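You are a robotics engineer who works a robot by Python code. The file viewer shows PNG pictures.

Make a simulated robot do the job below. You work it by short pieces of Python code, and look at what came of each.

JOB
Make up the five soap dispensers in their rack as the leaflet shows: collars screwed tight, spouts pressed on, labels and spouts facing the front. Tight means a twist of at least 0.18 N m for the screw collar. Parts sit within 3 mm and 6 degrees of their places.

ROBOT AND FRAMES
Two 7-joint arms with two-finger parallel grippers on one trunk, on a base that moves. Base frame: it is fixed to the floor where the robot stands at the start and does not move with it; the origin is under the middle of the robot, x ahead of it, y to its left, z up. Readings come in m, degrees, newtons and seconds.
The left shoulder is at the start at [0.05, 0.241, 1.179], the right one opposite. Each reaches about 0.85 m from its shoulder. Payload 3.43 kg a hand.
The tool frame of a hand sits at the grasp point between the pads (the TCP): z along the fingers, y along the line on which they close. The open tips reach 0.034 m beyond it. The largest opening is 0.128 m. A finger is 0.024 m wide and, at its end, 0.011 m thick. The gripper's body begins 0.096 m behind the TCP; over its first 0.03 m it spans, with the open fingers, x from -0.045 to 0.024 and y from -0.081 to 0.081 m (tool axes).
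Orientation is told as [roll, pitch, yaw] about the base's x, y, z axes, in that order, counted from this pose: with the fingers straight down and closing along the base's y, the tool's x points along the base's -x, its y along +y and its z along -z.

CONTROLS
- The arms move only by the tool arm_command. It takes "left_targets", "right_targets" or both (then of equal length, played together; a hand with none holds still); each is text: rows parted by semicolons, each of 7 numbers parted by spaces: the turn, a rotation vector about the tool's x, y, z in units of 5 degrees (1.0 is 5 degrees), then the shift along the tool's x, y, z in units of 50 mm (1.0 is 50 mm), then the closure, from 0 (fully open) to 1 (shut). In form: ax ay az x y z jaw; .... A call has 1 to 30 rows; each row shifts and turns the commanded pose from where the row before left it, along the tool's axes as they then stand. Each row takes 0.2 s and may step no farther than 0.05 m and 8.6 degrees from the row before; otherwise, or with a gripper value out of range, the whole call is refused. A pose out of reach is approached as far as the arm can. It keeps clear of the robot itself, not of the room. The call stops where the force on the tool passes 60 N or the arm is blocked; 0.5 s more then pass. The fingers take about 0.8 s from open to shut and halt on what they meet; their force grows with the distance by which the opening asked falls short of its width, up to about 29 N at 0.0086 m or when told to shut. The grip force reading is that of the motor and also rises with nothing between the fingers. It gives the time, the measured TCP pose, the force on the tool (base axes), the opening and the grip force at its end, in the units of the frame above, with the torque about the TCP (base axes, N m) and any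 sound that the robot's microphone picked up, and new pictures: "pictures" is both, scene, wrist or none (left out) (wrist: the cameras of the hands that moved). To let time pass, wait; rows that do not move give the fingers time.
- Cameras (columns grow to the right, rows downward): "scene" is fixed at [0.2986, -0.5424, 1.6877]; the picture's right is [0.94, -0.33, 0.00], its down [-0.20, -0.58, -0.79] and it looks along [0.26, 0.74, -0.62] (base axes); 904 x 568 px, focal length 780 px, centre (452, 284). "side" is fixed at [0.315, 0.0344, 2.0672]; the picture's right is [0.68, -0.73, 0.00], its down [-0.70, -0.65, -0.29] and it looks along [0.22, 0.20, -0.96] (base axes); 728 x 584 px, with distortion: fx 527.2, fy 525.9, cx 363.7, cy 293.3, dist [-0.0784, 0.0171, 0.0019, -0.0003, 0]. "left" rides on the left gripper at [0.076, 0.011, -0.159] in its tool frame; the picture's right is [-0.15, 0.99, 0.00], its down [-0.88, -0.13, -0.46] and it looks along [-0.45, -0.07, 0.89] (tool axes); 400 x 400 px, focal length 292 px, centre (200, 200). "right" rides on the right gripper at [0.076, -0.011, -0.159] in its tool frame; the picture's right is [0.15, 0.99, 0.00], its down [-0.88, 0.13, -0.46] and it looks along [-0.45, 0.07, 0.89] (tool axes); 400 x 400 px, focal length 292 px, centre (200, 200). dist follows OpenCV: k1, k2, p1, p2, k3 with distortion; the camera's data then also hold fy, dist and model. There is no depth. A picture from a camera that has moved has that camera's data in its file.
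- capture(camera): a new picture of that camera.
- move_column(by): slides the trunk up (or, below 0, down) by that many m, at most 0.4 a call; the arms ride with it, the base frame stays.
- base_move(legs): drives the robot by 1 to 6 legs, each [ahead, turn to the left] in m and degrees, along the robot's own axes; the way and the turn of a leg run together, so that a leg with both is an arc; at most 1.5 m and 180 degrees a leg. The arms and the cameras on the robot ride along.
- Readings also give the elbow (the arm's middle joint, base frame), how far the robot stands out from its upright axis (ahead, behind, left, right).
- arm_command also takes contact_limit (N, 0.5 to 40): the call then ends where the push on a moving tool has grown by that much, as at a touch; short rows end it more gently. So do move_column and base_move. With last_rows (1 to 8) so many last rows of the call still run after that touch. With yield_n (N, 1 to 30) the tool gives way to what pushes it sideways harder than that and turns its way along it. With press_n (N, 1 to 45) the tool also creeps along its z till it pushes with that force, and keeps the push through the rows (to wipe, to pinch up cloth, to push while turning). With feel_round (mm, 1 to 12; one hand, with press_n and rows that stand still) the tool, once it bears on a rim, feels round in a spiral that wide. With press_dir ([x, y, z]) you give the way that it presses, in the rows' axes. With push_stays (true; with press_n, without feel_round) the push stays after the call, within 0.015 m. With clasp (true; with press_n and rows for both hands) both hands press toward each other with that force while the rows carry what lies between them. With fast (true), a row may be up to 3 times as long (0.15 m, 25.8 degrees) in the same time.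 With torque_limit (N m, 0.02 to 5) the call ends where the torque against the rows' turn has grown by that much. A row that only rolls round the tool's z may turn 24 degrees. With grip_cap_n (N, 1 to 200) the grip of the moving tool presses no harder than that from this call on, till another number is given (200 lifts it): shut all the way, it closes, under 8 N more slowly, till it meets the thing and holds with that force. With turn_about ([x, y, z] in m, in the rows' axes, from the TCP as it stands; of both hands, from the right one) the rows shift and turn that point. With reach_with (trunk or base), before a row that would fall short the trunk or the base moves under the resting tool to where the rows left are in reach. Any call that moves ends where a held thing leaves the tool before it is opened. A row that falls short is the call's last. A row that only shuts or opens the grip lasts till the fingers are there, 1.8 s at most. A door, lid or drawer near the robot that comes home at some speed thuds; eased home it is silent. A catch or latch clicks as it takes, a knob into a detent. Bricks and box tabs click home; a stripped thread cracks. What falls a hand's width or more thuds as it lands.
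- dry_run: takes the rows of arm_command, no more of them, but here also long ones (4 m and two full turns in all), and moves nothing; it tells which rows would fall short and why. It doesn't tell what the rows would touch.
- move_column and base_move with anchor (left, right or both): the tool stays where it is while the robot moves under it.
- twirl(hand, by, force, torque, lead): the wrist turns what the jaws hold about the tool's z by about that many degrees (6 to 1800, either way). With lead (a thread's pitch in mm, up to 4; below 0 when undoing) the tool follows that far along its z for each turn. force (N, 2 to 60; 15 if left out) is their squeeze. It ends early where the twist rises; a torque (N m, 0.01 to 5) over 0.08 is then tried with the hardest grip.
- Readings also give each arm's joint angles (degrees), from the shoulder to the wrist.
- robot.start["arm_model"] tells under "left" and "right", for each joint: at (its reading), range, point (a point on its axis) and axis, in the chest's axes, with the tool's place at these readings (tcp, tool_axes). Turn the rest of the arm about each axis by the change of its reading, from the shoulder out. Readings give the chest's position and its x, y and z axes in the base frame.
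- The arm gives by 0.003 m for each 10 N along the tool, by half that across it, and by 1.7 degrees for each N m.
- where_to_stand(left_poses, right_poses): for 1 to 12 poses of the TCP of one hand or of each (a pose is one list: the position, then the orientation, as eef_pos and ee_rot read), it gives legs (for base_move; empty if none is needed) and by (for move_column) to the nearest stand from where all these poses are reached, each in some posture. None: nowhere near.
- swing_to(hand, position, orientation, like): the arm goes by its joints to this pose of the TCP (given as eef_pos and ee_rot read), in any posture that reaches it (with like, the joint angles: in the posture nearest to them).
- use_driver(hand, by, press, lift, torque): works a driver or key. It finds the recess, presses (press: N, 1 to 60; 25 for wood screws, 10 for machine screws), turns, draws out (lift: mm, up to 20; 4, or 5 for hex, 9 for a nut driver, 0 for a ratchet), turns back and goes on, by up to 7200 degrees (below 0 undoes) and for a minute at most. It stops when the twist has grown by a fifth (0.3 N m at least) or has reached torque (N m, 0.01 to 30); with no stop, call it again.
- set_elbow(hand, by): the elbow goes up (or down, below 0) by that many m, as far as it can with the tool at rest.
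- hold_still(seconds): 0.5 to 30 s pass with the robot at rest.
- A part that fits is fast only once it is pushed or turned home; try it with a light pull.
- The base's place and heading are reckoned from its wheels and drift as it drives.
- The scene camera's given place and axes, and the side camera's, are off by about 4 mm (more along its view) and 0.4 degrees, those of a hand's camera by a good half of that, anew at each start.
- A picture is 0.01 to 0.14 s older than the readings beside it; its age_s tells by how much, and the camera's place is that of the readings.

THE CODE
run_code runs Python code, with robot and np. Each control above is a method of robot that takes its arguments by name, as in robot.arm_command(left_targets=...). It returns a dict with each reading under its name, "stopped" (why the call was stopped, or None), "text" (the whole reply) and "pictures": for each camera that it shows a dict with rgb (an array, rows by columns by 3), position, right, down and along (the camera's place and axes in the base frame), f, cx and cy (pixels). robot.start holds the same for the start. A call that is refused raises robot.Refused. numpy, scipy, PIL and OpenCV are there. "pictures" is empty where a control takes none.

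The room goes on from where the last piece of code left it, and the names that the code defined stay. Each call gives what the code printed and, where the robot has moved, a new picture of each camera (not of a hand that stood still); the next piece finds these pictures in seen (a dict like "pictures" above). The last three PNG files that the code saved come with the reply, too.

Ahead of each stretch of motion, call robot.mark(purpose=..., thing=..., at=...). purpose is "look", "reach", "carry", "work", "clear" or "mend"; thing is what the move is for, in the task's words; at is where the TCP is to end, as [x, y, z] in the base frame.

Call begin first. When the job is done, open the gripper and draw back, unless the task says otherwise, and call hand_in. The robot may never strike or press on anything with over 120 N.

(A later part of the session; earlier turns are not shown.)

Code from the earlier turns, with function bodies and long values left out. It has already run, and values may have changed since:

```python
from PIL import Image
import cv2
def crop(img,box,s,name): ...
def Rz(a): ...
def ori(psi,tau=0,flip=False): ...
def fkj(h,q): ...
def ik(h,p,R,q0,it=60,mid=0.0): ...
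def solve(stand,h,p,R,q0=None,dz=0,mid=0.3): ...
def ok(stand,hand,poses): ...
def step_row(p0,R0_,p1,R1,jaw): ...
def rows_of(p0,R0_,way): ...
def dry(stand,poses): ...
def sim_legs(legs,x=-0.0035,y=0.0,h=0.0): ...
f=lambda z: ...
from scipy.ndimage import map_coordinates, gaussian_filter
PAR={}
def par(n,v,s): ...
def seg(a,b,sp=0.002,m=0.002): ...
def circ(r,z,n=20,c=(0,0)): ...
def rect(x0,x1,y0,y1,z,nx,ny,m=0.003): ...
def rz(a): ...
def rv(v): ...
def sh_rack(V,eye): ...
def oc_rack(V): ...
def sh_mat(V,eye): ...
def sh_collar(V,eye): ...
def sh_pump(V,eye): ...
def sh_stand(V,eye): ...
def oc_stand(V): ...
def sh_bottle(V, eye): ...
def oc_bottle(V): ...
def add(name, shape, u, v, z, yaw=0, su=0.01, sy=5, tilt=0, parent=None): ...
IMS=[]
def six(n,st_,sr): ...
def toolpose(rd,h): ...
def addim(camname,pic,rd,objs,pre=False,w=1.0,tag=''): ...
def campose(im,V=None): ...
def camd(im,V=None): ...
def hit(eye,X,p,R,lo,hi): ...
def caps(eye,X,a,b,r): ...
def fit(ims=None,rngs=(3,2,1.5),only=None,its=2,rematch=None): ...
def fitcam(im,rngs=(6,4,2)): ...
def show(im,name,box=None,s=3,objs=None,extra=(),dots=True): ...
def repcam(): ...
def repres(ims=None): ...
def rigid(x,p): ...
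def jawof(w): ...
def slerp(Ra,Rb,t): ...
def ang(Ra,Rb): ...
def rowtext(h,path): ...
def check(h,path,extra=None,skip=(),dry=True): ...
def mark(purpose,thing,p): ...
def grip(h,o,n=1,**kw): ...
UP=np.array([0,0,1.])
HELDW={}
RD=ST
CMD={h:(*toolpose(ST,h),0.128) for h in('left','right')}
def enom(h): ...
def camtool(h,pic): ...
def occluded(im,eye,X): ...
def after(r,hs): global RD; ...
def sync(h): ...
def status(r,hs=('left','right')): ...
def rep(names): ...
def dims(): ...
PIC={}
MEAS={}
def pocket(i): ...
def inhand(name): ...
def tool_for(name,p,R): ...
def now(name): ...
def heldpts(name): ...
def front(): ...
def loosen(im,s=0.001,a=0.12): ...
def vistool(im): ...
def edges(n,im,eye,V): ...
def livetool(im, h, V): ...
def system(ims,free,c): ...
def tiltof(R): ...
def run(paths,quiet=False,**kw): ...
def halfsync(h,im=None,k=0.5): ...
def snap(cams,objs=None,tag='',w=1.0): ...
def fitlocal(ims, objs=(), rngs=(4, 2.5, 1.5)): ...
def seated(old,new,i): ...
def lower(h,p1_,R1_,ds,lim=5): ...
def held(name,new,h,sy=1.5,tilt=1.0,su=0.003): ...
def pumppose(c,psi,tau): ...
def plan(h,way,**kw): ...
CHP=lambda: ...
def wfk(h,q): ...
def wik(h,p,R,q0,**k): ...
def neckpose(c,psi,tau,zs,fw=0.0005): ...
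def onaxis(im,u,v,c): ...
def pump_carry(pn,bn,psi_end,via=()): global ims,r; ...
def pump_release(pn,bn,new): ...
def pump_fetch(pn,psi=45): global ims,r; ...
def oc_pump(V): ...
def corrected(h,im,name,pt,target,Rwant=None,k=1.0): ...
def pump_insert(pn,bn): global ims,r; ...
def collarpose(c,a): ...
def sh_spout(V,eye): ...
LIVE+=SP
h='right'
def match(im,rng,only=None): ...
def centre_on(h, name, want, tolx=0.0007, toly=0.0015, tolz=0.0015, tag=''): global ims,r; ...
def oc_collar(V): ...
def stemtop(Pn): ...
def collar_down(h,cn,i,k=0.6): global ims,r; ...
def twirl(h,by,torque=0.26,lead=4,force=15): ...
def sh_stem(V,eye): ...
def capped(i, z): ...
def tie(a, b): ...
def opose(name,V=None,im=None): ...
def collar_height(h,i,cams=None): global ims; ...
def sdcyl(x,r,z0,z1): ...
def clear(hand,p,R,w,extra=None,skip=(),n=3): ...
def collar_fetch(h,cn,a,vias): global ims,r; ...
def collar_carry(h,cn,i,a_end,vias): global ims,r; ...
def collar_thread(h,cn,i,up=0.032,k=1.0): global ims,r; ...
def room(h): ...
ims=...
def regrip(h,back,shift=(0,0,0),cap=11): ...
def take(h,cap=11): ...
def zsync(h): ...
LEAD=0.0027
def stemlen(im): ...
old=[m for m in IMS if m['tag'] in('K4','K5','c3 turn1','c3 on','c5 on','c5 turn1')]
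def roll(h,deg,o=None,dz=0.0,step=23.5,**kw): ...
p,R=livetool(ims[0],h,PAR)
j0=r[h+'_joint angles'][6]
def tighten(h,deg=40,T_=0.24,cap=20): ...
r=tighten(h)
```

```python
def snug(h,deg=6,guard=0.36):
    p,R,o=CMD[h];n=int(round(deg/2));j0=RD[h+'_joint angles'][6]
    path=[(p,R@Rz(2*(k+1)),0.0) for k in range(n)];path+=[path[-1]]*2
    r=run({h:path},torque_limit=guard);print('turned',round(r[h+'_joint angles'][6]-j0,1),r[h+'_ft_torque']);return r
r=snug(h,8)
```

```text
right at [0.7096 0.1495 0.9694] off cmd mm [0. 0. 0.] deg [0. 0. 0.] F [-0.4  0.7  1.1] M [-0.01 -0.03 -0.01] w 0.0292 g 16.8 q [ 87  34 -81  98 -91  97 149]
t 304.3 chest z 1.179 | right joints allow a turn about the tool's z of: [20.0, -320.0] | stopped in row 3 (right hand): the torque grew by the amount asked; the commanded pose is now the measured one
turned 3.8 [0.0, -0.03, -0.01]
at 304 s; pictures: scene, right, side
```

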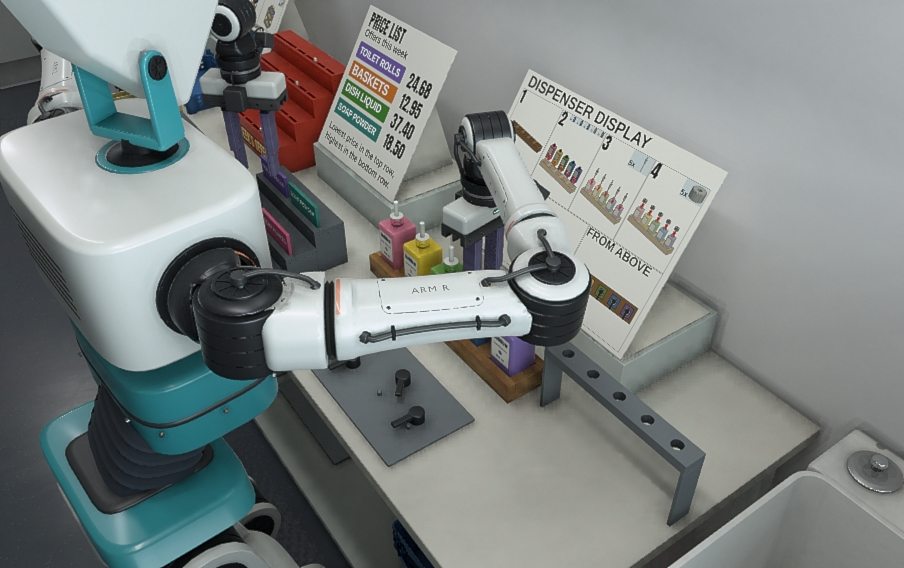

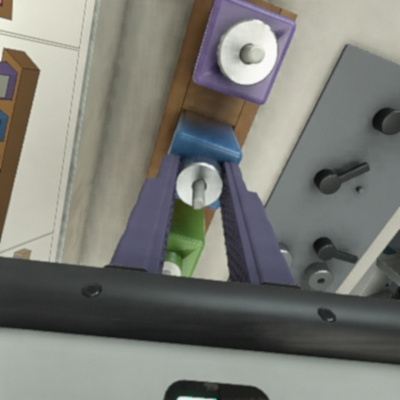

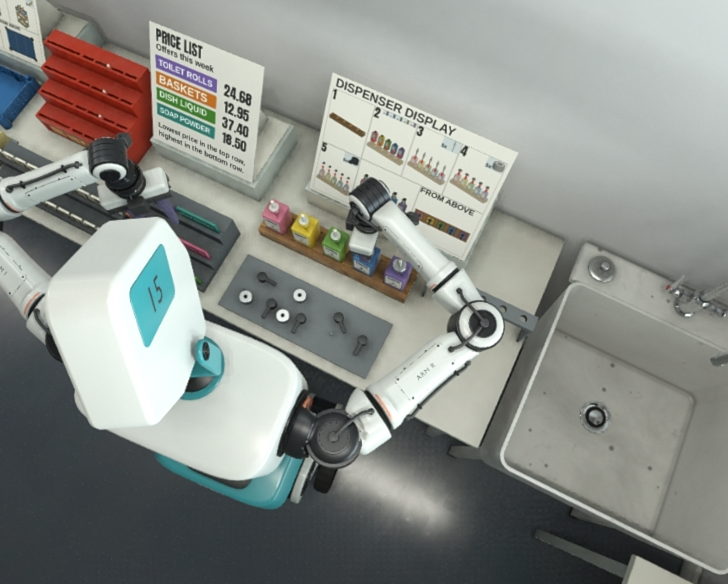

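```python
def collar_release(h,i):
    mark('clear','collar',CMD[h][0]+UP*0.06);r=run({h:[(CMD[h][0],CMD[h][1],0.045)]},grip_cap_n=200,quiet=True)
    PAR['K%d.z'%i]=opose('S%d'%i)[0][2]+0.003;z=collar_height(h,i);rep(['B%d'%i,'S%d'%i])
collar_release(h,4)
rec=[m for m in IMS if m['tag'] in('K4','c3 over','c3 on') and m['cam']=='right'][-5:]+snap(['side'],tag='side')
fitlocal(rec[-3:],['P3','B3','P2','B2']);rep(['P3','B3'])
p0=CMD[h][0]
if collar_fetch(h,'c2',70,[(p0+UP*0.06,0.15),((0.61,0.24,1.02),0.7)]):
    p0=CMD[h][0]
    if collar_carry(h,'c2',3,222,[(p0+UP*0.05,0.1),((0.63,0.245,1.035),0.6)]):
        show(ims[0],'a.png',(100,80,300,270),4,extra=[stemtop('P3')+circ(0.0038,0,12)[0]])
```

```text
right {'rack': (37, 0.52), 'mat': (34, 0.15), 'c4': (3, 1.59), 'B5': (22, 0.84), 'B4': (15, 0.19), 'B3': (12, 0.27), 's3': (42, 0.37), 's4': (43, 0.3), 's5': (15, 0.28), 'S5': (6, 0.3), 'K5': (24, 0.43), 'S4': (12, 0.56), 'K4': (22, 0.33)} [0.7 0.5 0.9]
collar top above flange mm 2.56 +- 0.67
B4        [0.7088 0.1511 0.9466] yaw 179.1 sd mm [0.35, 0.41, 0.0] 
S4        [0.7085 0.1515 0.9486] yaw -0.0 sd mm [0.19, 0.35, 0.0] 
right {'rack': (69, 0.43), 'mat': (24, 0.23), 'c2': (27, 0.2), 'B2': (40, 0.38), 'B5': (50, 0.67), 'B4': (35, 0.82), 'B3': (38, 0.35), 'P2': (12, 0.21), 'P3': (17, 0.17), 'S5': (14, 0.48), 'K5': (21, 0.62), 'S4': (14, 0.44), 'K4': (19, 0.75)} [-0.   1.3  0.4]
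right {'rack': (36, 0.42), 'mat': (34, 0.13), 'c4': (3, 1.54), 'B5': (22, 0.83), 'B4': (15, 0.2), 'B3': (12, 0.21), 's3': (42, 0.33), 's4': (43, 0.26), 's5': (14, 0.31), 'S5': (6, 0.21), 'K5': (24, 0.4), 'S4': (12, 0.53), 'K4': (22, 0.31)} [0.7 0.5 1. ]
side {'B2': (57, 0.19), 'B3': (44, 0.21), 'P2': (29, 0.19), 'P3': (27, 0.12)} 
P3        [0.7083 0.2324 0.9486] yaw 0.0 sd mm [0.2, 0.26, 0.0] 
B3        [0.708  0.2338 0.9466] yaw 180.7 sd mm [0.15, 0.28, 0.0] 
right 23 rows; nearest: [(0.0062, 'K4', 0), (0.0068, 'c2', 21), (0.0068, 'table', 22), (0.0075, 'B4', 0)]
every row is in reach
right at [0.5657 0.265  0.8601] off cmd mm [-1.2  2.  -0.7] deg [-0.3  0.   0.2] F [-0.3 -0.1  0.8] M [-0.01  0.04  0.03] w 0.0455 g 0.2 q [  78   17  -94  112 -104   88   31]
t 309.9 chest z 1.1789 | right joints allow a turn about the tool's z of: [150.0, -200.0]
right {'rack': (23, 0.26), 'mat': (22, 0.58), 'c1': (14, 0.95), 'c2': (36, 0.1), 'c4': (27, 0.56), 's1': (20, 0.44), 's2': (39, 0.6), 's3': (4, 0.5)} [ 0.2  0.4 -0. ]
offset in tool mm [-0.85  1.38 -0.5 ] lean [ 0.03 -0.29]
right {'rack': (23, 0.17), 'mat': (23, 0.35), 'c1': (12, 0.67), 'c2': (36, 0.13), 'c4': (29, 0.57), 's1': (20, 0.85), 's2': (39, 0.58)} [-0.4  0.  -0. ]
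offset in tool mm [-0.59  0.79 -0.68] lean [-0.04 -0.22]
right at [0.5671 0.2637 0.8601] off cmd mm [-0.8  2.  -1.2] deg [-0.25  0.02  0.25] F [-0.5  0.4  0.2] M [ 0.01 -0.    0.01] w 0.0308 g 29.1 q [  78   17  -94  112 -104   88   31]
t 311.1 chest z 1.1789 | right joints allow a turn about the tool's z of: [150.0, -200.0]
right {'rack': (25, 0.15), 'mat': (24, 0.42), 'c1': (12, 0.68), 'c4': (36, 0.51), 's1': (22, 0.52), 's2': (41, 0.68), 's3': (15, 0.89), 'c2H': (28, 0.16)} [-0.5 -0.1 -0.1]
in hand [-0.0006  0.      0.0173]
right 23 rows; nearest: [(0.0115, 'P3', 22), (0.0183, 'table', 0), (0.0203, 'B3', 22), (0.0203, 's3', 0)]
every row is in reach
right at [0.7036 0.2338 1.0003] off cmd mm [-4.3  1.8 -0.6] deg [-0.13  0.    0.31] F [ 0.  -0.2 -0.5] M [-0.01 -0.02 -0.01] w 0.0308 g 28.7 q [  93   20  -83   89  -88   98 -147]
t 316.1 chest z 1.1744 | right joints allow a turn about the tool's z of: [320.0, -20.0]
right {'rack': (64, 0.72), 'mat': (34, 0.09), 'c4': (18, 0.58), 'B1': (9, 0.42), 'B2': (16, 0.34), 'B5': (13, 0.15), 'B4': (30, 0.36), 'B3': (17, 0.33), 'P3': (3, 1.42), 's1': (37, 0.73), 's2': (13, 0.4), 's3': (12, 0.53), 'S4': (14, 0.57), 'K4': (24, 0.6)} [-1.  -0.4  0. ]
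hole - flange mm [-3.52  0.81 34.2 ] lean [0.06 0.37]
at 316 s; pictures: scene, right, side, a.png
```

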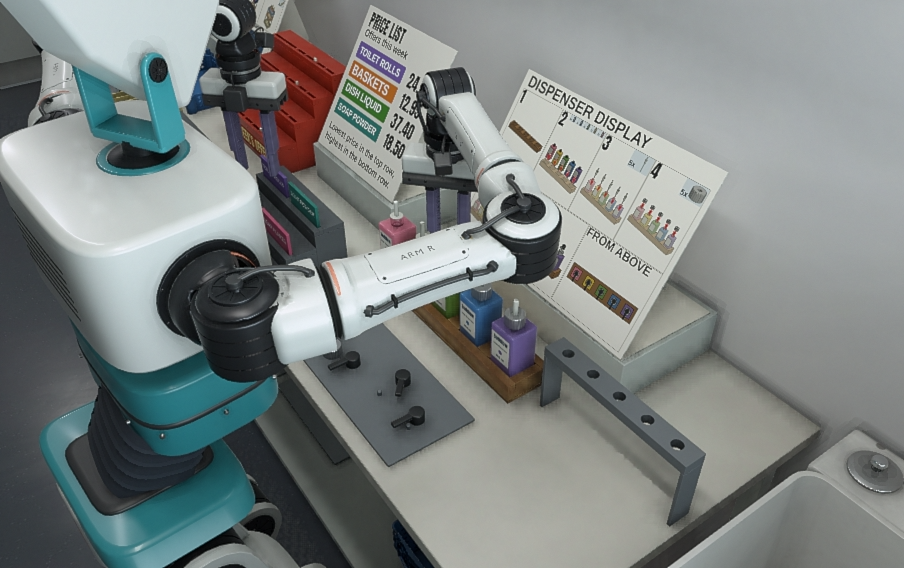

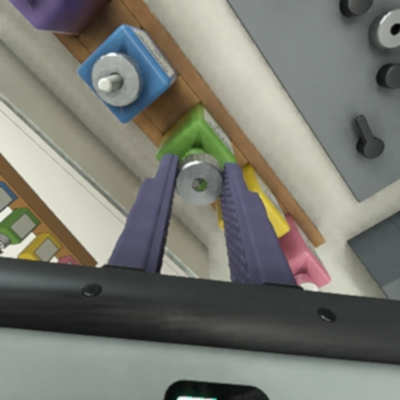

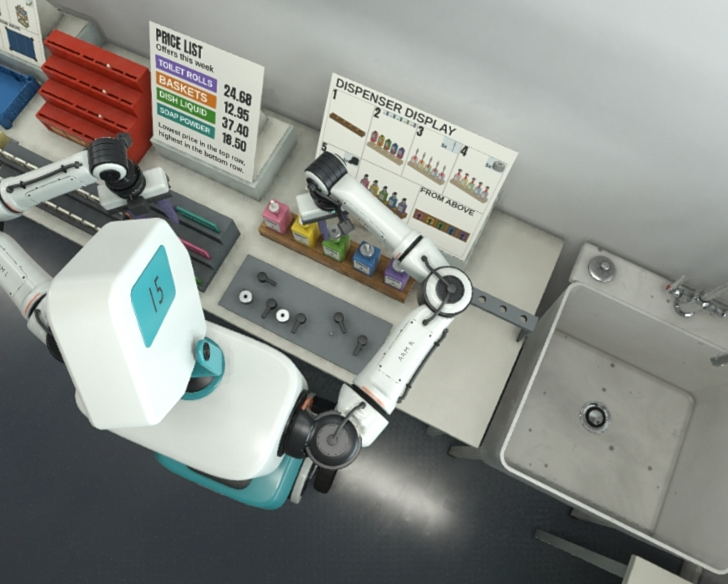

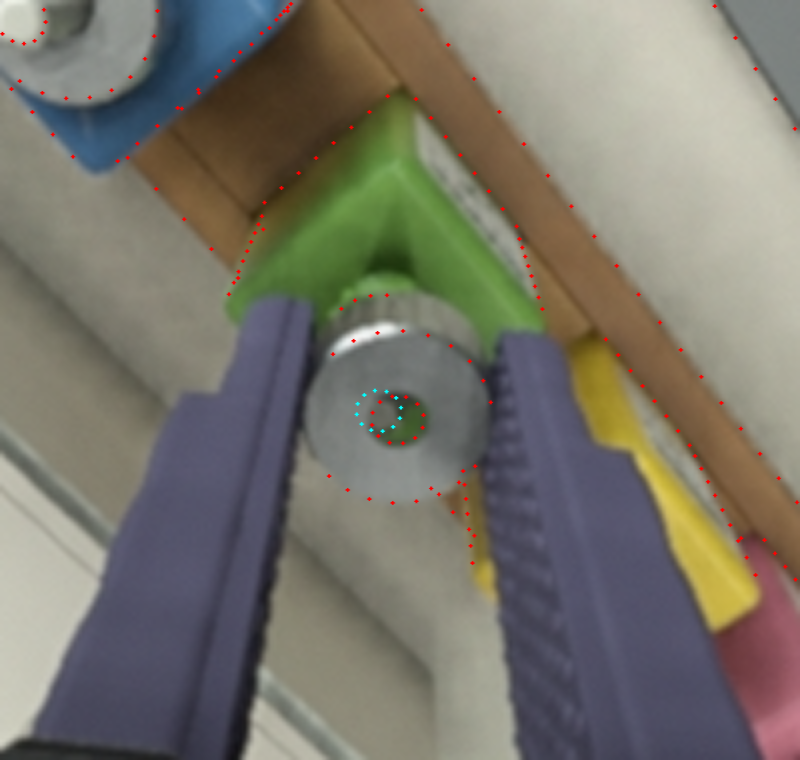

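```python
def j7(h): return RD[h+'_joint angles'][6]
def screw(h,cn,i):
    global r,ims
    mark('work','collar',CMD[h][0]-UP*0.012)
    S_=min(315,166-j7(h));z0=MEAS[h][0][2]
    r=roll(h,S_,press_n=4,torque_limit=0.15);tot=S_
    if r['stopped']:print('early stop');return False
    ims=snap([h],tag=cn+' turn1');fitlocal(ims,[]);p,R=opose(cn+'H',None,ims[0]);d=p-opose('P%d'%i)[0];print('after first stroke',(d*1e3).round(1))
    if d[2]>0.0148:print('has not sunk');return False
    zsync(h);LIVE.remove(cn+'H');HELDW[h]=0;capped(i,d[2])
    sh=-0.6*np.r_[(livetool(ims[0],h,PAR)[0]-pocket(i-1))[:2],0]
    for k in range(5):
        back=j7(h)+152 if tot<1100 else 200
        r=regrip(h,back,sh+UP*0.0005);sh=np.zeros(3);r=take(h);j0=j7(h);deg=min(back,165-j0)
        r=roll(h,deg,dz=LEAD*deg/360,step=23.5 if tot+deg<1020 else 14,torque_limit=0.11,quiet=True);tot+=j7(h)-j0;status(r,[h]);print('total',round(tot))
        if r['stopped']:break
    if not r['stopped'] or 'torque' not in r['stopped'] or tot<900:print('no proper seat');return False
    if 166-j7(h)<32:
        r=regrip(h,60);r=take(h,20)
    r=tighten(h,deg=min(50,int(168-j7(h))),T_=0.28,cap=22)
    return bool(r['stopped']) and 'torque' in r['stopped']
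d=collar_thread(h,'c2',3,k=0.8)
if d[2]>0.025:
    mark('mend','collar',CMD[h][0]-UP*0.015);d=collar_thread(h,'c2',3,up=0.0312)
if d[2]<0.018:print('tight',screw(h,'c2',3))
crop(PIC[h]['rgb'],(160,140,240,220),5,'a.png')
```

```text
c2H error mm [-3.52  0.81  2.2 ] lean [0.06 0.37] yaw err 0.00
right at [0.7087 0.2328 0.9807] off cmd mm [-2.   1.5 -0. ] deg [-0.19 -0.09  0.28] F [ 0.6  0.3 -0.2] M [ 0.02 -0.02  0.02] w 0.0308 g 29.0 q [  91   20  -84   88  -89   97 -148]
t 318.8 chest z 1.1744 | right joints allow a turn about the tool's z of: [320.0, -20.0] | stopped in row 10 (right hand): the force on the tool changed by as much as was asked; the commanded pose now lies on the row's line, as far along as the tool got
right {'rack': (69, 0.51), 'mat': (31, 0.08), 'B1': (8, 0.18), 'B2': (11, 0.23), 'B5': (11, 0.19), 'B4': (31, 0.48), 'B3': (12, 0.32), 'P3': (10, 0.66), 's1': (31, 0.61), 's3': (7, 0.13), 'S4': (14, 0.71), 'K4': (24, 0.56)} [-0.7 -0.1 -0.2]
collar top - flange mm [ 1.42  0.11 15.07] lean [0.02 0.32]
right at [0.7091 0.2324 0.9742] off cmd mm [-1.6  1.1 -6.5] deg [0.26 0.33 0.02] F [-1.9  1.3  3.9] M [0.03 0.1  0.07] w 0.0308 g 30.0 q [ 89  20 -83  88 -90  97 166]
t 322.3 chest z 1.1744 | right joints allow a turn about the tool's z of: [0.0, -330.0]
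right {'rack': (37, 0.21), 'mat': (31, 0.32), 'c1': (27, 0.26), 'c4': (28, 0.43), 'B2': (4, 0.12), 'B4': (23, 1.07), 'B3': (22, 0.5), 'P2': (5, 0.27), 'P3': (5, 0.74), 's1': (33, 0.87), 's2': (43, 0.51), 's3': (23, 0.3), 's4': (28, 0.28), 'S4': (12, 0.94), 'K4': (24, 0.34)} [ 0.2  0.  -0.5]
after first stroke [0.8 0.9 9. ]
right at [0.7079 0.2332 0.9708] off cmd mm [-2.3  1.4 -1.6] deg [0.24 0.12 0.06] F [-0.6 -0.  -0.2] M [0.   0.04 0.04] w 0.031 g 8.8 q [ 88  20 -82  89 -92  97 166]
t 331.2 chest z 1.1741 | right joints allow a turn about the tool's z of: [0.0, -330.0]
total 632
right at [0.7079 0.2329 0.9694] off cmd mm [-2.3  1.  -1. ] deg [0.37 0.07 0.18] F [-0.7  0.6 -0.5] M [0.04 0.11 0.05] w 0.0303 g 9.2 q [ 88  20 -82  89 -92  97 165]
t 340.8 chest z 1.1749 | right joints allow a turn about the tool's z of: [0.0, -330.0]
total 948
right at [0.7085 0.2318 0.9685] off cmd mm [0. 0. 0.] deg [0. 0. 0.] F [-0.5  1.5  0. ] M [0.04 0.02 0.  ] w 0.0305 g 9.5 q [ 88  20 -83  88 -91  96  70]
t 351.0 chest z 1.1741 | right joints allow a turn about the tool's z of: [100.0, -240.0] | stopped in row 18 (right hand): the torque grew by the amount asked; the commanded pose is now the measured one
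total 1171
right at [0.71   0.2325 0.9666] off cmd mm [0. 0. 0.] deg [0. 0. 0.] F [-0.4  0.4 -0.1] M [ 0.01 -0.01  0.  ] w 0.03 g 21.8 q [ 88  20 -83  88 -91  96  75]
t 352.4 chest z 1.1741 | right joints allow a turn about the tool's z of: [90.0, -240.0] | stopped in row 5 (right hand): the torque grew by the amount asked; the commanded pose is now the measured one
turned 4.6
tight True
at 352 s; pictures: scene, right, side, a.png
```

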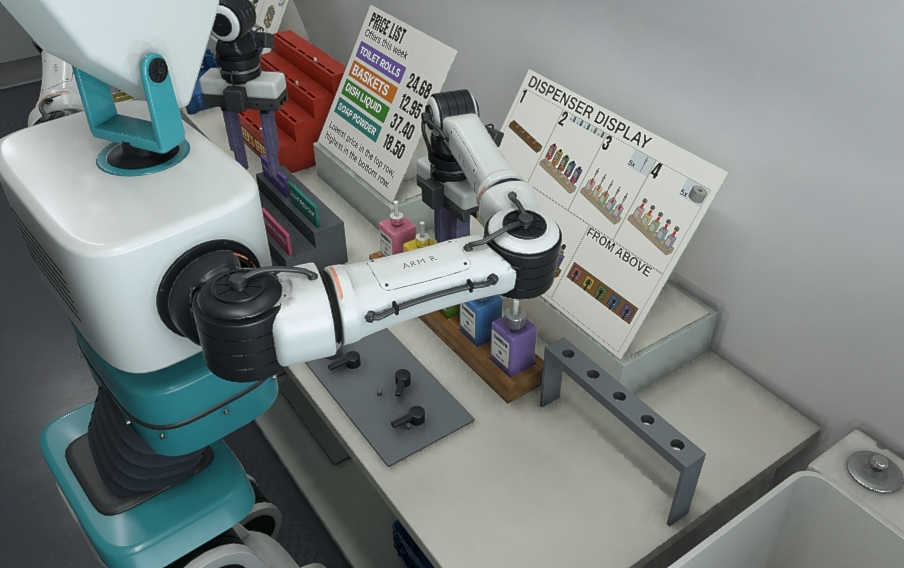

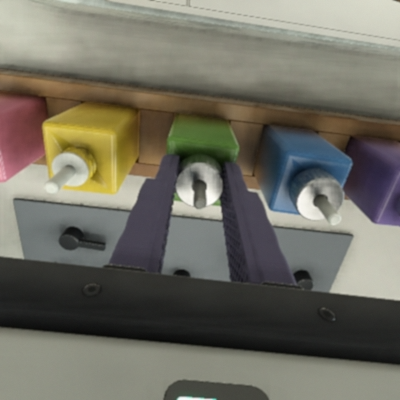

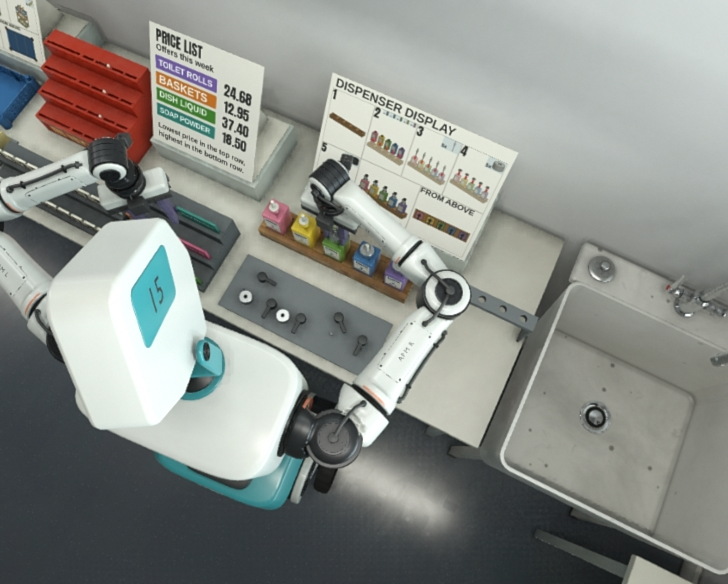

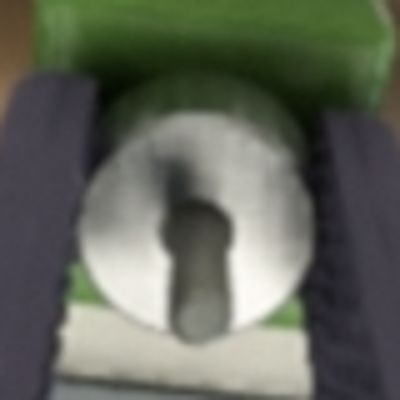

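```python
h='right';collar_release(h,3)
fitlocal([IMS[-1]]+snap(['side'],tag='side'),['P2','B2','P1','B1']);rep(['P2','P1'])
p0,R0h=CMD[h][:2];waitR=np.array([0.60,0.03,1.0])
path=plan(h,[(p0+UP*0.06,R0h,None),(np.array([0.66,0.13,1.03]),ori(0,0,True),None),(waitR,ori(-3,0,True),0.038)],blend=[0.025,0.05])
if check(h,path):
    mark('clear','collar',waitR);r=run({h:path})
    ims=snap([h],tag='waitR');fitlocal(ims,[])
    h='left';after(RD,[h]);halfsync(h)
    p0=CMD[h][0]
    if collar_fetch(h,'c4',98,[((0.535,0.42,1.02),0.6)]):
        p0=CMD[h][0]
        if collar_carry(h,'c4',2,262,[(p0+UP*0.05+[0.004,0,0],0.05),((0.61,0.30,1.035),0.5)]):
            show(ims[0],'a.png',(100,80,300,270),4,extra=[stemtop('P2')+circ(0.0038,0,12)[0]])
```

```text
right {'rack': (51, 0.79), 'mat': (42, 0.09), 'B1': (8, 0.59), 'B2': (23, 0.22), 'B5': (10, 0.75), 'B4': (18, 0.82), 'B3': (27, 0.25), 'P2': (29, 0.19), 's1': (13, 0.74), 'S4': (14, 0.83), 'K4': (19, 0.28), 'S3': (3, 0.27), 'K3': (22, 0.43)} [-0.1  1.1 -0.1]
collar top above flange mm 2.24 +- 0.72
B3        [0.7087 0.2328 0.9466] yaw 181.0 sd mm [0.3, 0.31, 0.0] 
S3        [0.7085 0.233  0.9486] yaw -0.0 sd mm [0.32, 0.21, 0.0] 
right {'rack': (52, 0.71), 'mat': (42, 0.07), 'B1': (8, 0.24), 'B2': (23, 0.1), 'B5': (10, 0.73), 'B4': (18, 0.78), 'B3': (27, 0.2), 'P2': (29, 0.12), 's1': (15, 0.92), 'S4': (14, 0.79), 'K4': (19, 0.31), 'S3': (4, 0.37), 'K3': (22, 0.45)} [-0.1  1.  -0.2]
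side {'B1': (53, 0.22), 'B2': (38, 0.2), 'P1': (29, 0.14), 'P2': (10, 0.08)} 
P2        [0.7083 0.3161 0.9486] yaw 0.0 sd mm [0.2, 0.2, 0.0] 
P1        [0.7071 0.3966 0.9486] yaw 0.0 sd mm [0.47, 0.46, 0.0] 
right 9 rows; nearest: [(0.0064, 'K3', 0), (0.0105, 'B3', 0), (0.0165, 'S3', 1), (0.0201, 'S4', 2)]
every row is in reach
right at [0.5979 0.0308 0.9983] off cmd mm [-2.1  0.8 -1.7] deg [0.44 0.22 0.2 ] F [-0.2 -0.1  0. ] M [-0.04  0.02  0.01] w 0.0376 g 0.0 q [ 91  64 -79 128 -82  99  74]
t 355.7 chest z 1.1777 | right joints allow a turn about the tool's z of: [100.0, -240.0]
right {'rack': (38, 0.33), 'mat': (58, 0.12), 'stand': (8, 0.46), 'B5': (10, 0.67), 'B4': (8, 0.24), 's3': (39, 0.36), 's4': (42, 0.44), 'K5': (6, 0.32)} [ 0.9 -0.7 -0.7]
left 12 rows; nearest: [(0.0068, 'c4', 10), (0.0068, 'table', 11), (0.0142, 's2', 10), (0.0199, 's3', 10)]
every row is in reach
left at [0.5052 0.2713 0.8603] off cmd mm [ 1.8 -3.6 -0.5] deg [ 0.02  0.01 -0.03] F [-0.2  1.7  4.4] M [ 0.08 -0.11  0.01] w 0.0452 g 0.0 q [  92   10 -108  120   83  -74   23]
t 358.4 chest z 1.1773 | left joints allow a turn about the tool's z of: [190.0, -150.0]
left {'mat': (26, 0.15), 'c1': (6, 0.2), 'c4': (36, 0.4), 's1': (25, 0.92), 's2': (41, 0.77), 's3': (29, 0.64)} [-1.6 -0.8  0.5]
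offset in tool mm [ 3.72  0.54 -1.28] lean [-0.13  0.02]
left {'mat': (26, 0.1), 'c1': (9, 0.66), 'c4': (36, 0.34), 's1': (28, 0.95), 's2': (37, 1.03), 's3': (27, 0.89)} [-1.4  0.7  0.5]
offset in tool mm [-1.85  0.92 -0.4 ] lean [-0.16 -0.15]
left {'mat': (26, 0.08), 'c1': (9, 0.93), 'c4': (36, 0.35), 's1': (28, 0.9), 's2': (40, 0.7), 's3': (31, 0.91)} [-1.6  0.6 -0.9]
offset in tool mm [-0.56 -0.97 -0.66] lean [-0.18 -0.08]
left at [0.5062 0.276  0.859 ] off cmd mm [ 1.6 -1.  -3.4] deg [-0.04  0.09 -0.05] F [ 0.1 -0.1 -0.3] M [0.04 0.02 0.02] w 0.031 g 29.5 q [  92   11 -108  120   83  -73   22]
t 360.6 chest z 1.1772 | left joints allow a turn about the tool's z of: [190.0, -150.0]
left {'mat': (27, 0.1), 'c1': (9, 1.05), 's1': (29, 0.83), 's2': (38, 0.9), 's3': (18, 0.48), 'c4H': (30, 0.43)} [-1.7  0.6 -0.8]
in hand [-0.0006 -0.0002  0.0174]
left 25 rows; nearest: [(0.0113, 'P2', 24), (0.0119, 's2', 0), (0.0205, 'B2', 24), (0.0217, 's3', 0)]
every row is in reach
left at [0.708  0.3141 0.9996] off cmd mm [-0.  -1.5 -1.4] deg [-0.17  0.04 -0.15] F [-0.2  0.1  0.5] M [ 0.02 -0.05  0.  ] w 0.031 g 29.3 q [ 110   11 -108   81  112  -81  141]
t 366.0 chest z 1.1739 | left joints allow a turn about the tool's z of: [310.0, -50.0]
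left {'rack': (60, 0.52), 'mat': (37, 0.24), 'c1': (16, 0.59), 'B1': (12, 0.75), 'B2': (20, 0.1), 'B3': (29, 0.48), 'P1': (9, 0.31), 's1': (43, 0.46), 's2': (23, 0.5), 'S3': (14, 0.53), 'K3': (24, 0.42)} [ 0.4 -0.6 -0.2]
hole - flange mm [-0.53 -2.09 33.49] lean [0.09 0.22]
at 366 s; pictures: scene, right, left, side, a.png
```

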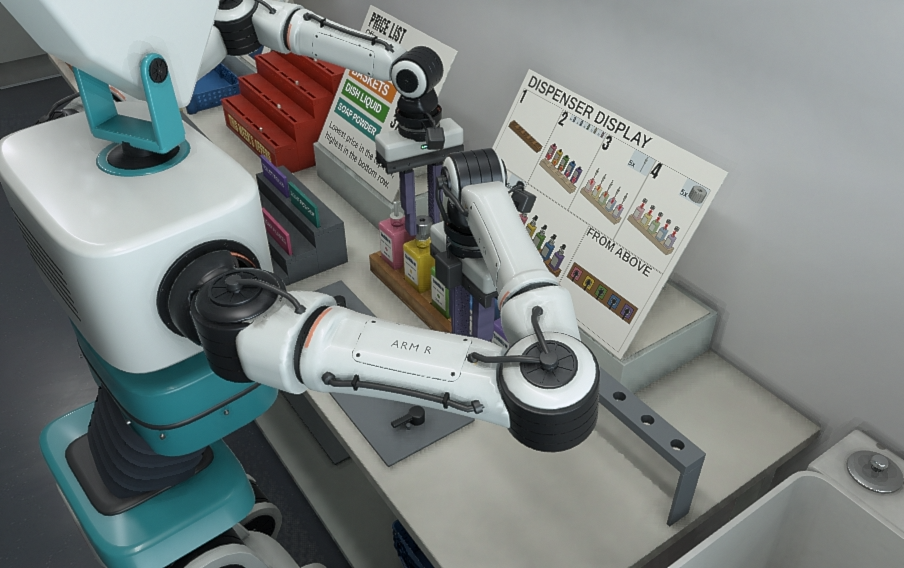

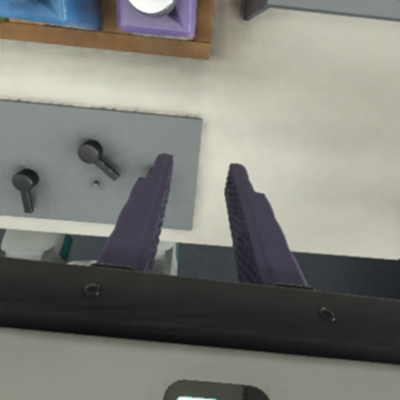

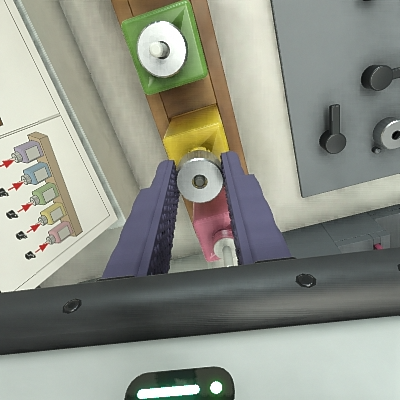

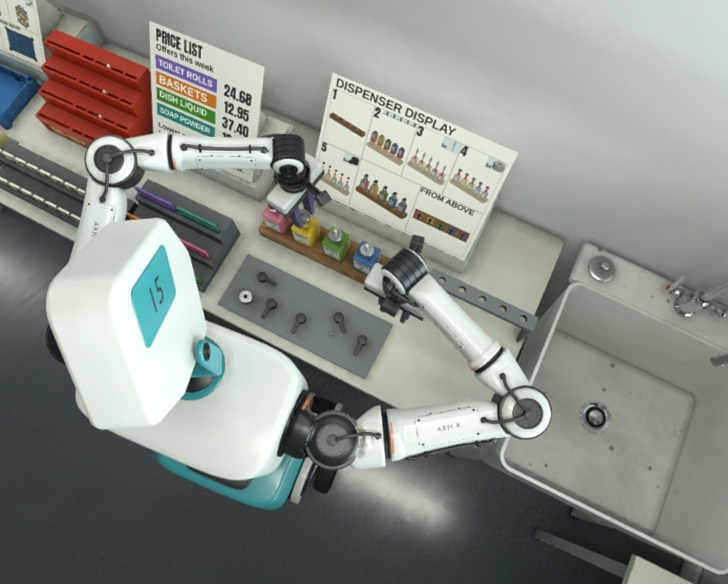

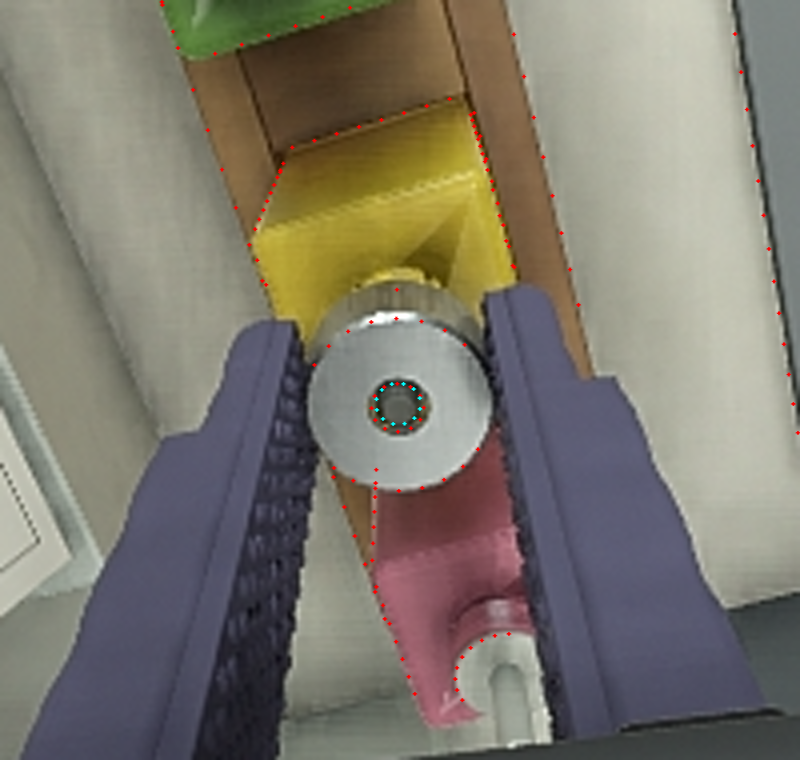

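```python
def j7(h): return RD[h+'_joint angles'][6]*(1 if h=='right' else -1)
def tighten(h,deg=40,T_=0.28,cap=22):
    p,R,o=CMD[h];j0=j7(h);n=int(deg/2)
    path=[(p,R,0.0)]+[(p+R[:,2]*LEAD*2*(k+1)/360,R@Rz(2*(k+1)),0.0) for k in range(n)]
    r=run({h:path},torque_limit=T_,grip_cap_n=cap);print('turned',round(j7(h)-j0,1));return r
d=collar_thread(h,'c4',2,up=0.0315,k=0.9)
if d[2]>0.025:
    mark('mend','collar',CMD[h][0]-UP*0.015);d=collar_thread(h,'c4',2,up=0.0312)
if d[2]<0.018:print('tight',screw(h,'c4',2))
crop(PIC[h]['rgb'],(160,140,240,220),5,'a.png')
```

```text
c4H error mm [-0.53 -2.09  1.99] lean [0.09 0.22] yaw err 0.00
left at [0.7089 0.3151 0.9806] off cmd mm [ 0.4 -2.3 -1. ] deg [-0.25  0.04 -0.21] F [0.2 0.5 0. ] M [ 0.01 -0.01  0.01] w 0.031 g 29.6 q [ 109   12 -108   82  111  -79  141]
t 368.6 chest z 1.1738 | left joints allow a turn about the tool's z of: [310.0, -30.0] | stopped in row 10 (left hand): the force on the tool changed by as much as was asked; the commanded pose now lies on the row's line, as far along as the tool got
left {'rack': (57, 0.61), 'mat': (35, 0.17), 'c1': (5, 1.17), 'B1': (13, 0.5), 'B2': (20, 0.11), 'B3': (25, 0.57), 'P2': (9, 1.25), 's1': (43, 0.61), 's2': (15, 0.47), 'S3': (14, 0.58), 'K3': (24, 0.44)} [ 0.9 -0.1 -0.2]
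collar top - flange mm [-0.12 -0.33 14.75] lean [0.15 0.15]
left at [0.7098 0.3162 0.9743] off cmd mm [ 1.3 -1.2 -7.3] deg [-0.1  -0.14 -0.13] F [1.3 0.6 2.1] M [ 0.14 -0.11  0.02] w 0.031 g 28.7 q [  92   14  -86   82   91  -95 -163]
t 372.2 chest z 1.1739 | left joints allow a turn about the tool's z of: [10.0, -330.0]
left {'rack': (55, 0.47), 'mat': (26, 0.09), 'B1': (11, 0.41), 'B2': (16, 0.36), 'B4': (9, 0.52), 'B3': (30, 0.5), 's1': (14, 0.92), 's2': (23, 0.33), 's3': (22, 0.14), 'S3': (6, 0.68), 'K3': (24, 0.43)} [ 1.7  0.4 -0.5]
after first stroke [-0.1 -0.2  8.9]
left at [0.7086 0.3155 0.9721] off cmd mm [ 0.3 -2.  -0.4] deg [ 0.1  -0.19 -0.19] F [1.2 0.5 2.2] M [ 0.02 -0.03  0.02] w 0.0313 g 8.4 q [  91   13  -86   82   90  -95 -162]
t 381.1 chest z 1.1783 | left joints allow a turn about the tool's z of: [10.0, -330.0]
total 622
left at [0.7092 0.3156 0.9695] off cmd mm [ 0.8 -2.  -1. ] deg [ 0.19 -0.09 -0.04] F [-0.1  0.7  3.3] M [ 0.03 -0.01  0.  ] w 0.0316 g 8.7 q [  91   13  -86   82   90  -95 -162]
t 390.1 chest z 1.1741 | left joints allow a turn about the tool's z of: [10.0, -330.0]
total 936
left at [0.7086 0.3155 0.9688] off cmd mm [0. 0. 0.] deg [0. 0. 0.] F [ 1.5 -0.   0.4] M [ 0.02  0.04 -0.07] w 0.0317 g 9.3 q [ 90  14 -86  83  89 -94 -74]
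t 399.4 chest z 1.1775 | left joints allow a turn about the tool's z of: [90.0, -240.0] | stopped in row 18 (left hand): the torque grew by the amount asked; the commanded pose is now the measured one
total 1163
left at [0.7092 0.3144 0.9682] off cmd mm [0. 0. 0.] deg [0. 0. 0.] F [-0.6  0.2 -0.2] M [-0.01 -0.05  0.02] w 0.0312 g 22.3 q [ 90  14 -85  83  89 -95 -83]
t 401.5 chest z 1.1776 | left joints allow a turn about the tool's z of: [90.0, -250.0] | stopped in row 7 (left hand): the torque grew by the amount asked; the commanded pose is now the measured one
turned 8.4
tight True
at 402 s; pictures: scene, left, side, a.png
```

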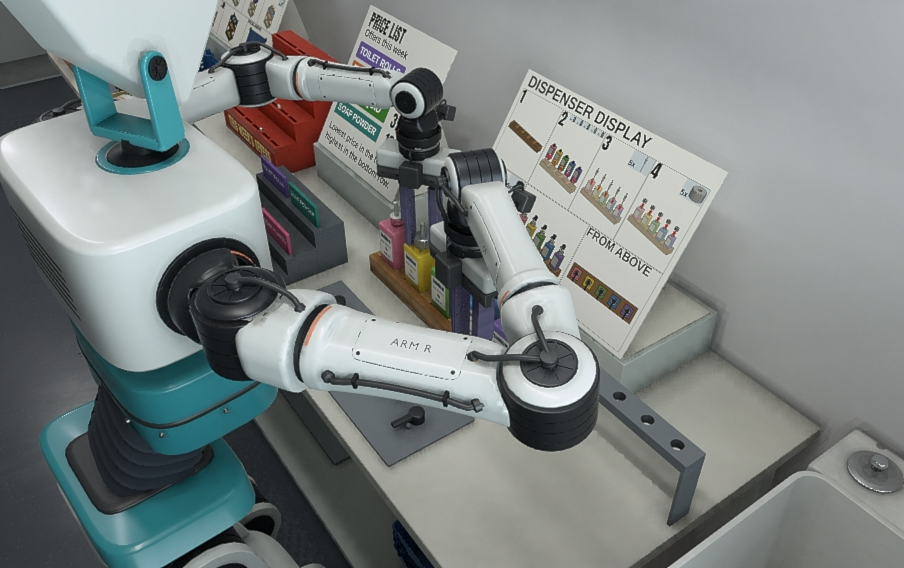

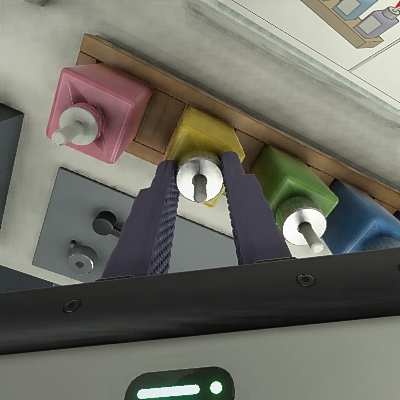

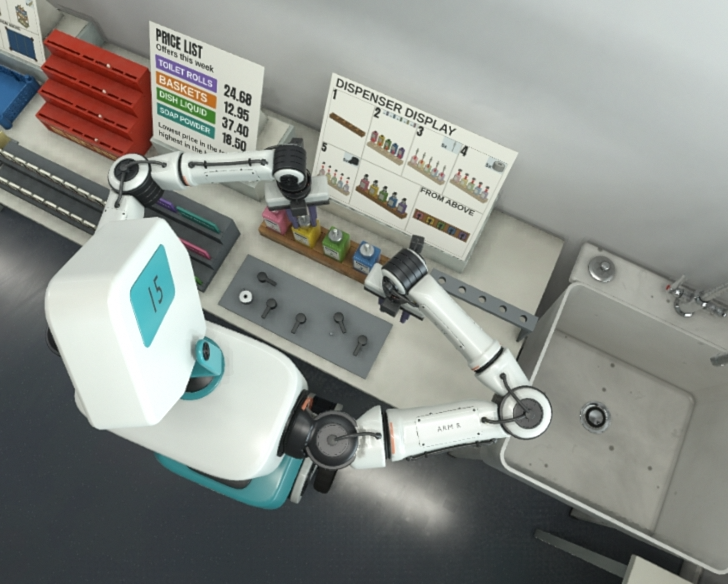

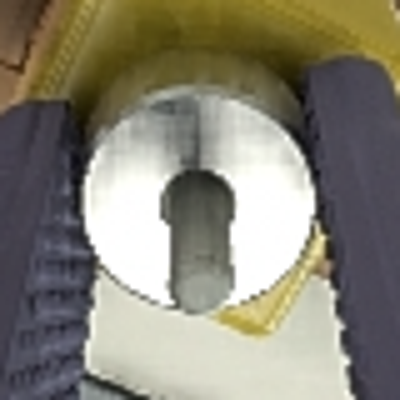

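```python
import inspect
h='left'
collar_release(h,2)
fitlocal([IMS[-1]]+snap(['side']),['P1','B1']);rep(['P1','B1','c1'])
p0,R0h=CMD[h][:2]
for a in (55,60,80,100,110,120):
    pc,Rc_=collarpose(opose('c1')[0],a)
    vias=[(p0+UP*0.06,0.15),((0.6,0.37,1.02),0.7)]
    way=[(np.array(x,float),slerp(R0h,Rc_,f),0.045) for x,f in vias]+[(pc+UP*0.055,Rc_,0.045),(pc+UP*0.02,Rc_,None),(pc,Rc_,None)]
    path=plan(h,way,blend=[0.02]+[0.05]*(len(vias)-1)+[0.03,0.0])
    print(a,pc.round(4),check(h,path))
print(LIVE)
```

```text
left {'rack': (61, 0.53), 'mat': (40, 0.29), 'c1': (13, 0.24), 'B1': (32, 0.15), 'B2': (18, 0.28), 'B4': (7, 0.15), 'B3': (11, 0.48), 'P1': (28, 0.33), 's1': (12, 0.27), 'K3': (9, 0.2), 'S2': (9, 0.53), 'K2': (22, 0.22)} [-0.7  0.4  0.8]
collar top above flange mm 0.62 +- 0.75
B2        [0.7086 0.3155 0.9466] yaw 179.2 sd mm [0.29, 0.31, 0.0] 
S2        [0.7079 0.3151 0.9486] yaw -0.0 sd mm [0.29, 0.22, 0.0] 
left {'rack': (61, 0.58), 'mat': (40, 0.22), 'c1': (15, 0.55), 'B1': (32, 0.17), 'B2': (19, 0.34), 'B4': (7, 0.18), 'B3': (11, 0.43), 'P1': (28, 0.32), 's1': (13, 0.27), 'K3': (9, 0.18), 'S2': (9, 0.75), 'K2': (21, 0.17)} [-0.7  0.2  0.7]
side {'B1': (35, 0.2)} 
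P1        [0.7076 0.3967 0.9486] yaw 0.0 sd mm [0.21, 0.2, 0.0] 
B1        [0.7079 0.3971 0.9466] yaw 180.1 sd mm [0.2, 0.19, 0.0] 
c1        [0.5038 0.3794 0.8428] yaw 0.3 sd mm [0.51, 0.52, 0.0] 
left 11 rows; nearest: [(0.0059, 'K2', 0), (0.0068, 'c1', 9), (0.0068, 'table', 10), (0.0072, 'B2', 0)]
every row is in reach
55 [0.5038 0.3794 0.8608] True
left 11 rows; nearest: [(0.0059, 'K2', 0), (0.0068, 'c1', 9), (0.0068, 'table', 10), (0.0071, 'B2', 0)]
every row is in reach
60 [0.5038 0.3794 0.8608] True
left 11 rows; nearest: [(0.0061, 'K2', 0), (0.0068, 'c1', 9), (0.0068, 'table', 10), (0.0074, 'B2', 0)]
every row is in reach
80 [0.5038 0.3794 0.8608] True
left 13 rows; nearest: [(0.0031, 'stud', 12), (0.0058, 'K2', 0), (0.0068, 'B2', 0), (0.0068, 'c1', 11)]
every row is in reach
100 [0.5038 0.3794 0.8608] True
left 14 rows; nearest: [(-0.001, 'stud', 13), (0.0057, 'K2', 0), (0.0065, 'B2', 0), (0.0068, 'c1', 12)]
every row is in reach
110 [0.5038 0.3794 0.8608] True
left 15 rows; nearest: [(-0.0001, 'stud', 14), (0.0054, 'B2', 0), (0.0054, 'K2', 0), (0.0068, 'c1', 13)]
every row is in reach
120 [0.5038 0.3794 0.8608] True
['rack', 'mat', 'stand', 'c1', 'B1', 'B2', 'B5', 'B4', 'B3', 'P1', 's1', 's2', 's3', 's4', 's5', 'S5', 'K5', 'S4', 'K4', 'S3', 'K3', 'S2', 'K2']
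at 402 s; pictures: scene, left, side
```

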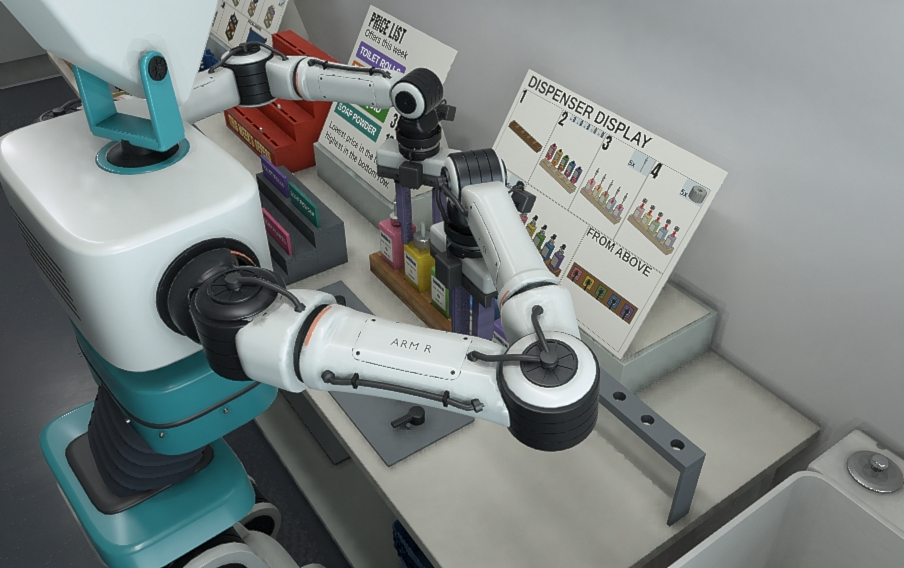

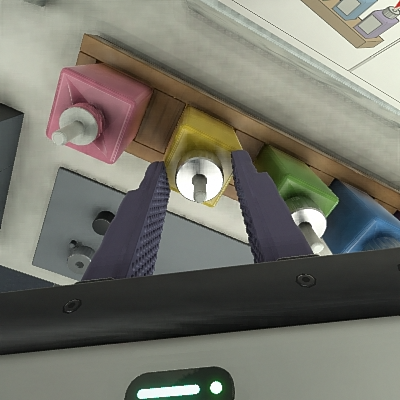

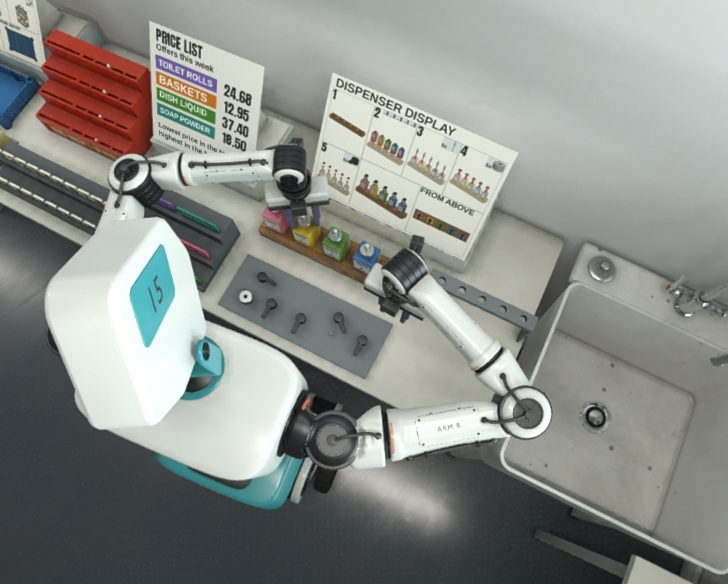

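```python
ok=collar_fetch(h,'c1',78,[(p0+UP*0.06,0.1),((0.6,0.37,1.02),0.7)]);print(ok,j7(h))
```

```text
left 12 rows; nearest: [(0.0055, 'K2', 0), (0.0064, 'B2', 0), (0.0068, 'c1', 10), (0.0068, 'table', 11)]
every row is in reach
left at [0.5014 0.3823 0.86  ] off cmd mm [-2.4  2.8 -0.8] deg [-0.09  0.14 -0.11] F [-0.2  0.4  0.3] M [ 0.03 -0.03 -0.04] w 0.0454 g 0.0 q [ 78  37 -96 133  74 -87 -11]
t 404.9 chest z 1.1757 | left joints allow a turn about the tool's z of: [160.0, -190.0]
left {'mat': (42, 0.08), 'c1': (36, 0.28), 's1': (42, 0.75), 's2': (12, 1.12)} [-0.4 -0.5 -0.2]
offset in tool mm [-2.33  3.32 -0.86] lean [-0.16 -0.08]
left {'mat': (43, 0.08), 'c1': (36, 0.37), 's1': (38, 0.86), 's2': (14, 1.16)} [-0.9 -0.2  0.3]
offset in tool mm [ 0.57 -1.21  0.43] lean [-0.11 -0.02]
left at [0.5061 0.3789 0.8617] off cmd mm [-0.4  2.4 -0. ] deg [-0.03  0.03 -0.08] F [ 1.4 -0.7  1.1] M [ 0.01 -0.02 -0.01] w 0.0298 g 28.6 q [ 78  36 -96 132  74 -87 -11]
t 406.2 chest z 1.1757 | left joints allow a turn about the tool's z of: [160.0, -190.0]
left {'mat': (41, 0.08), 's1': (43, 0.76), 's2': (9, 1.16), 'c1H': (28, 0.4)} [-0.9 -0.2  0.5]
in hand [ 0.0004 -0.      0.0185]
True 10.7
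at 406 s; pictures: scene, left, side
```

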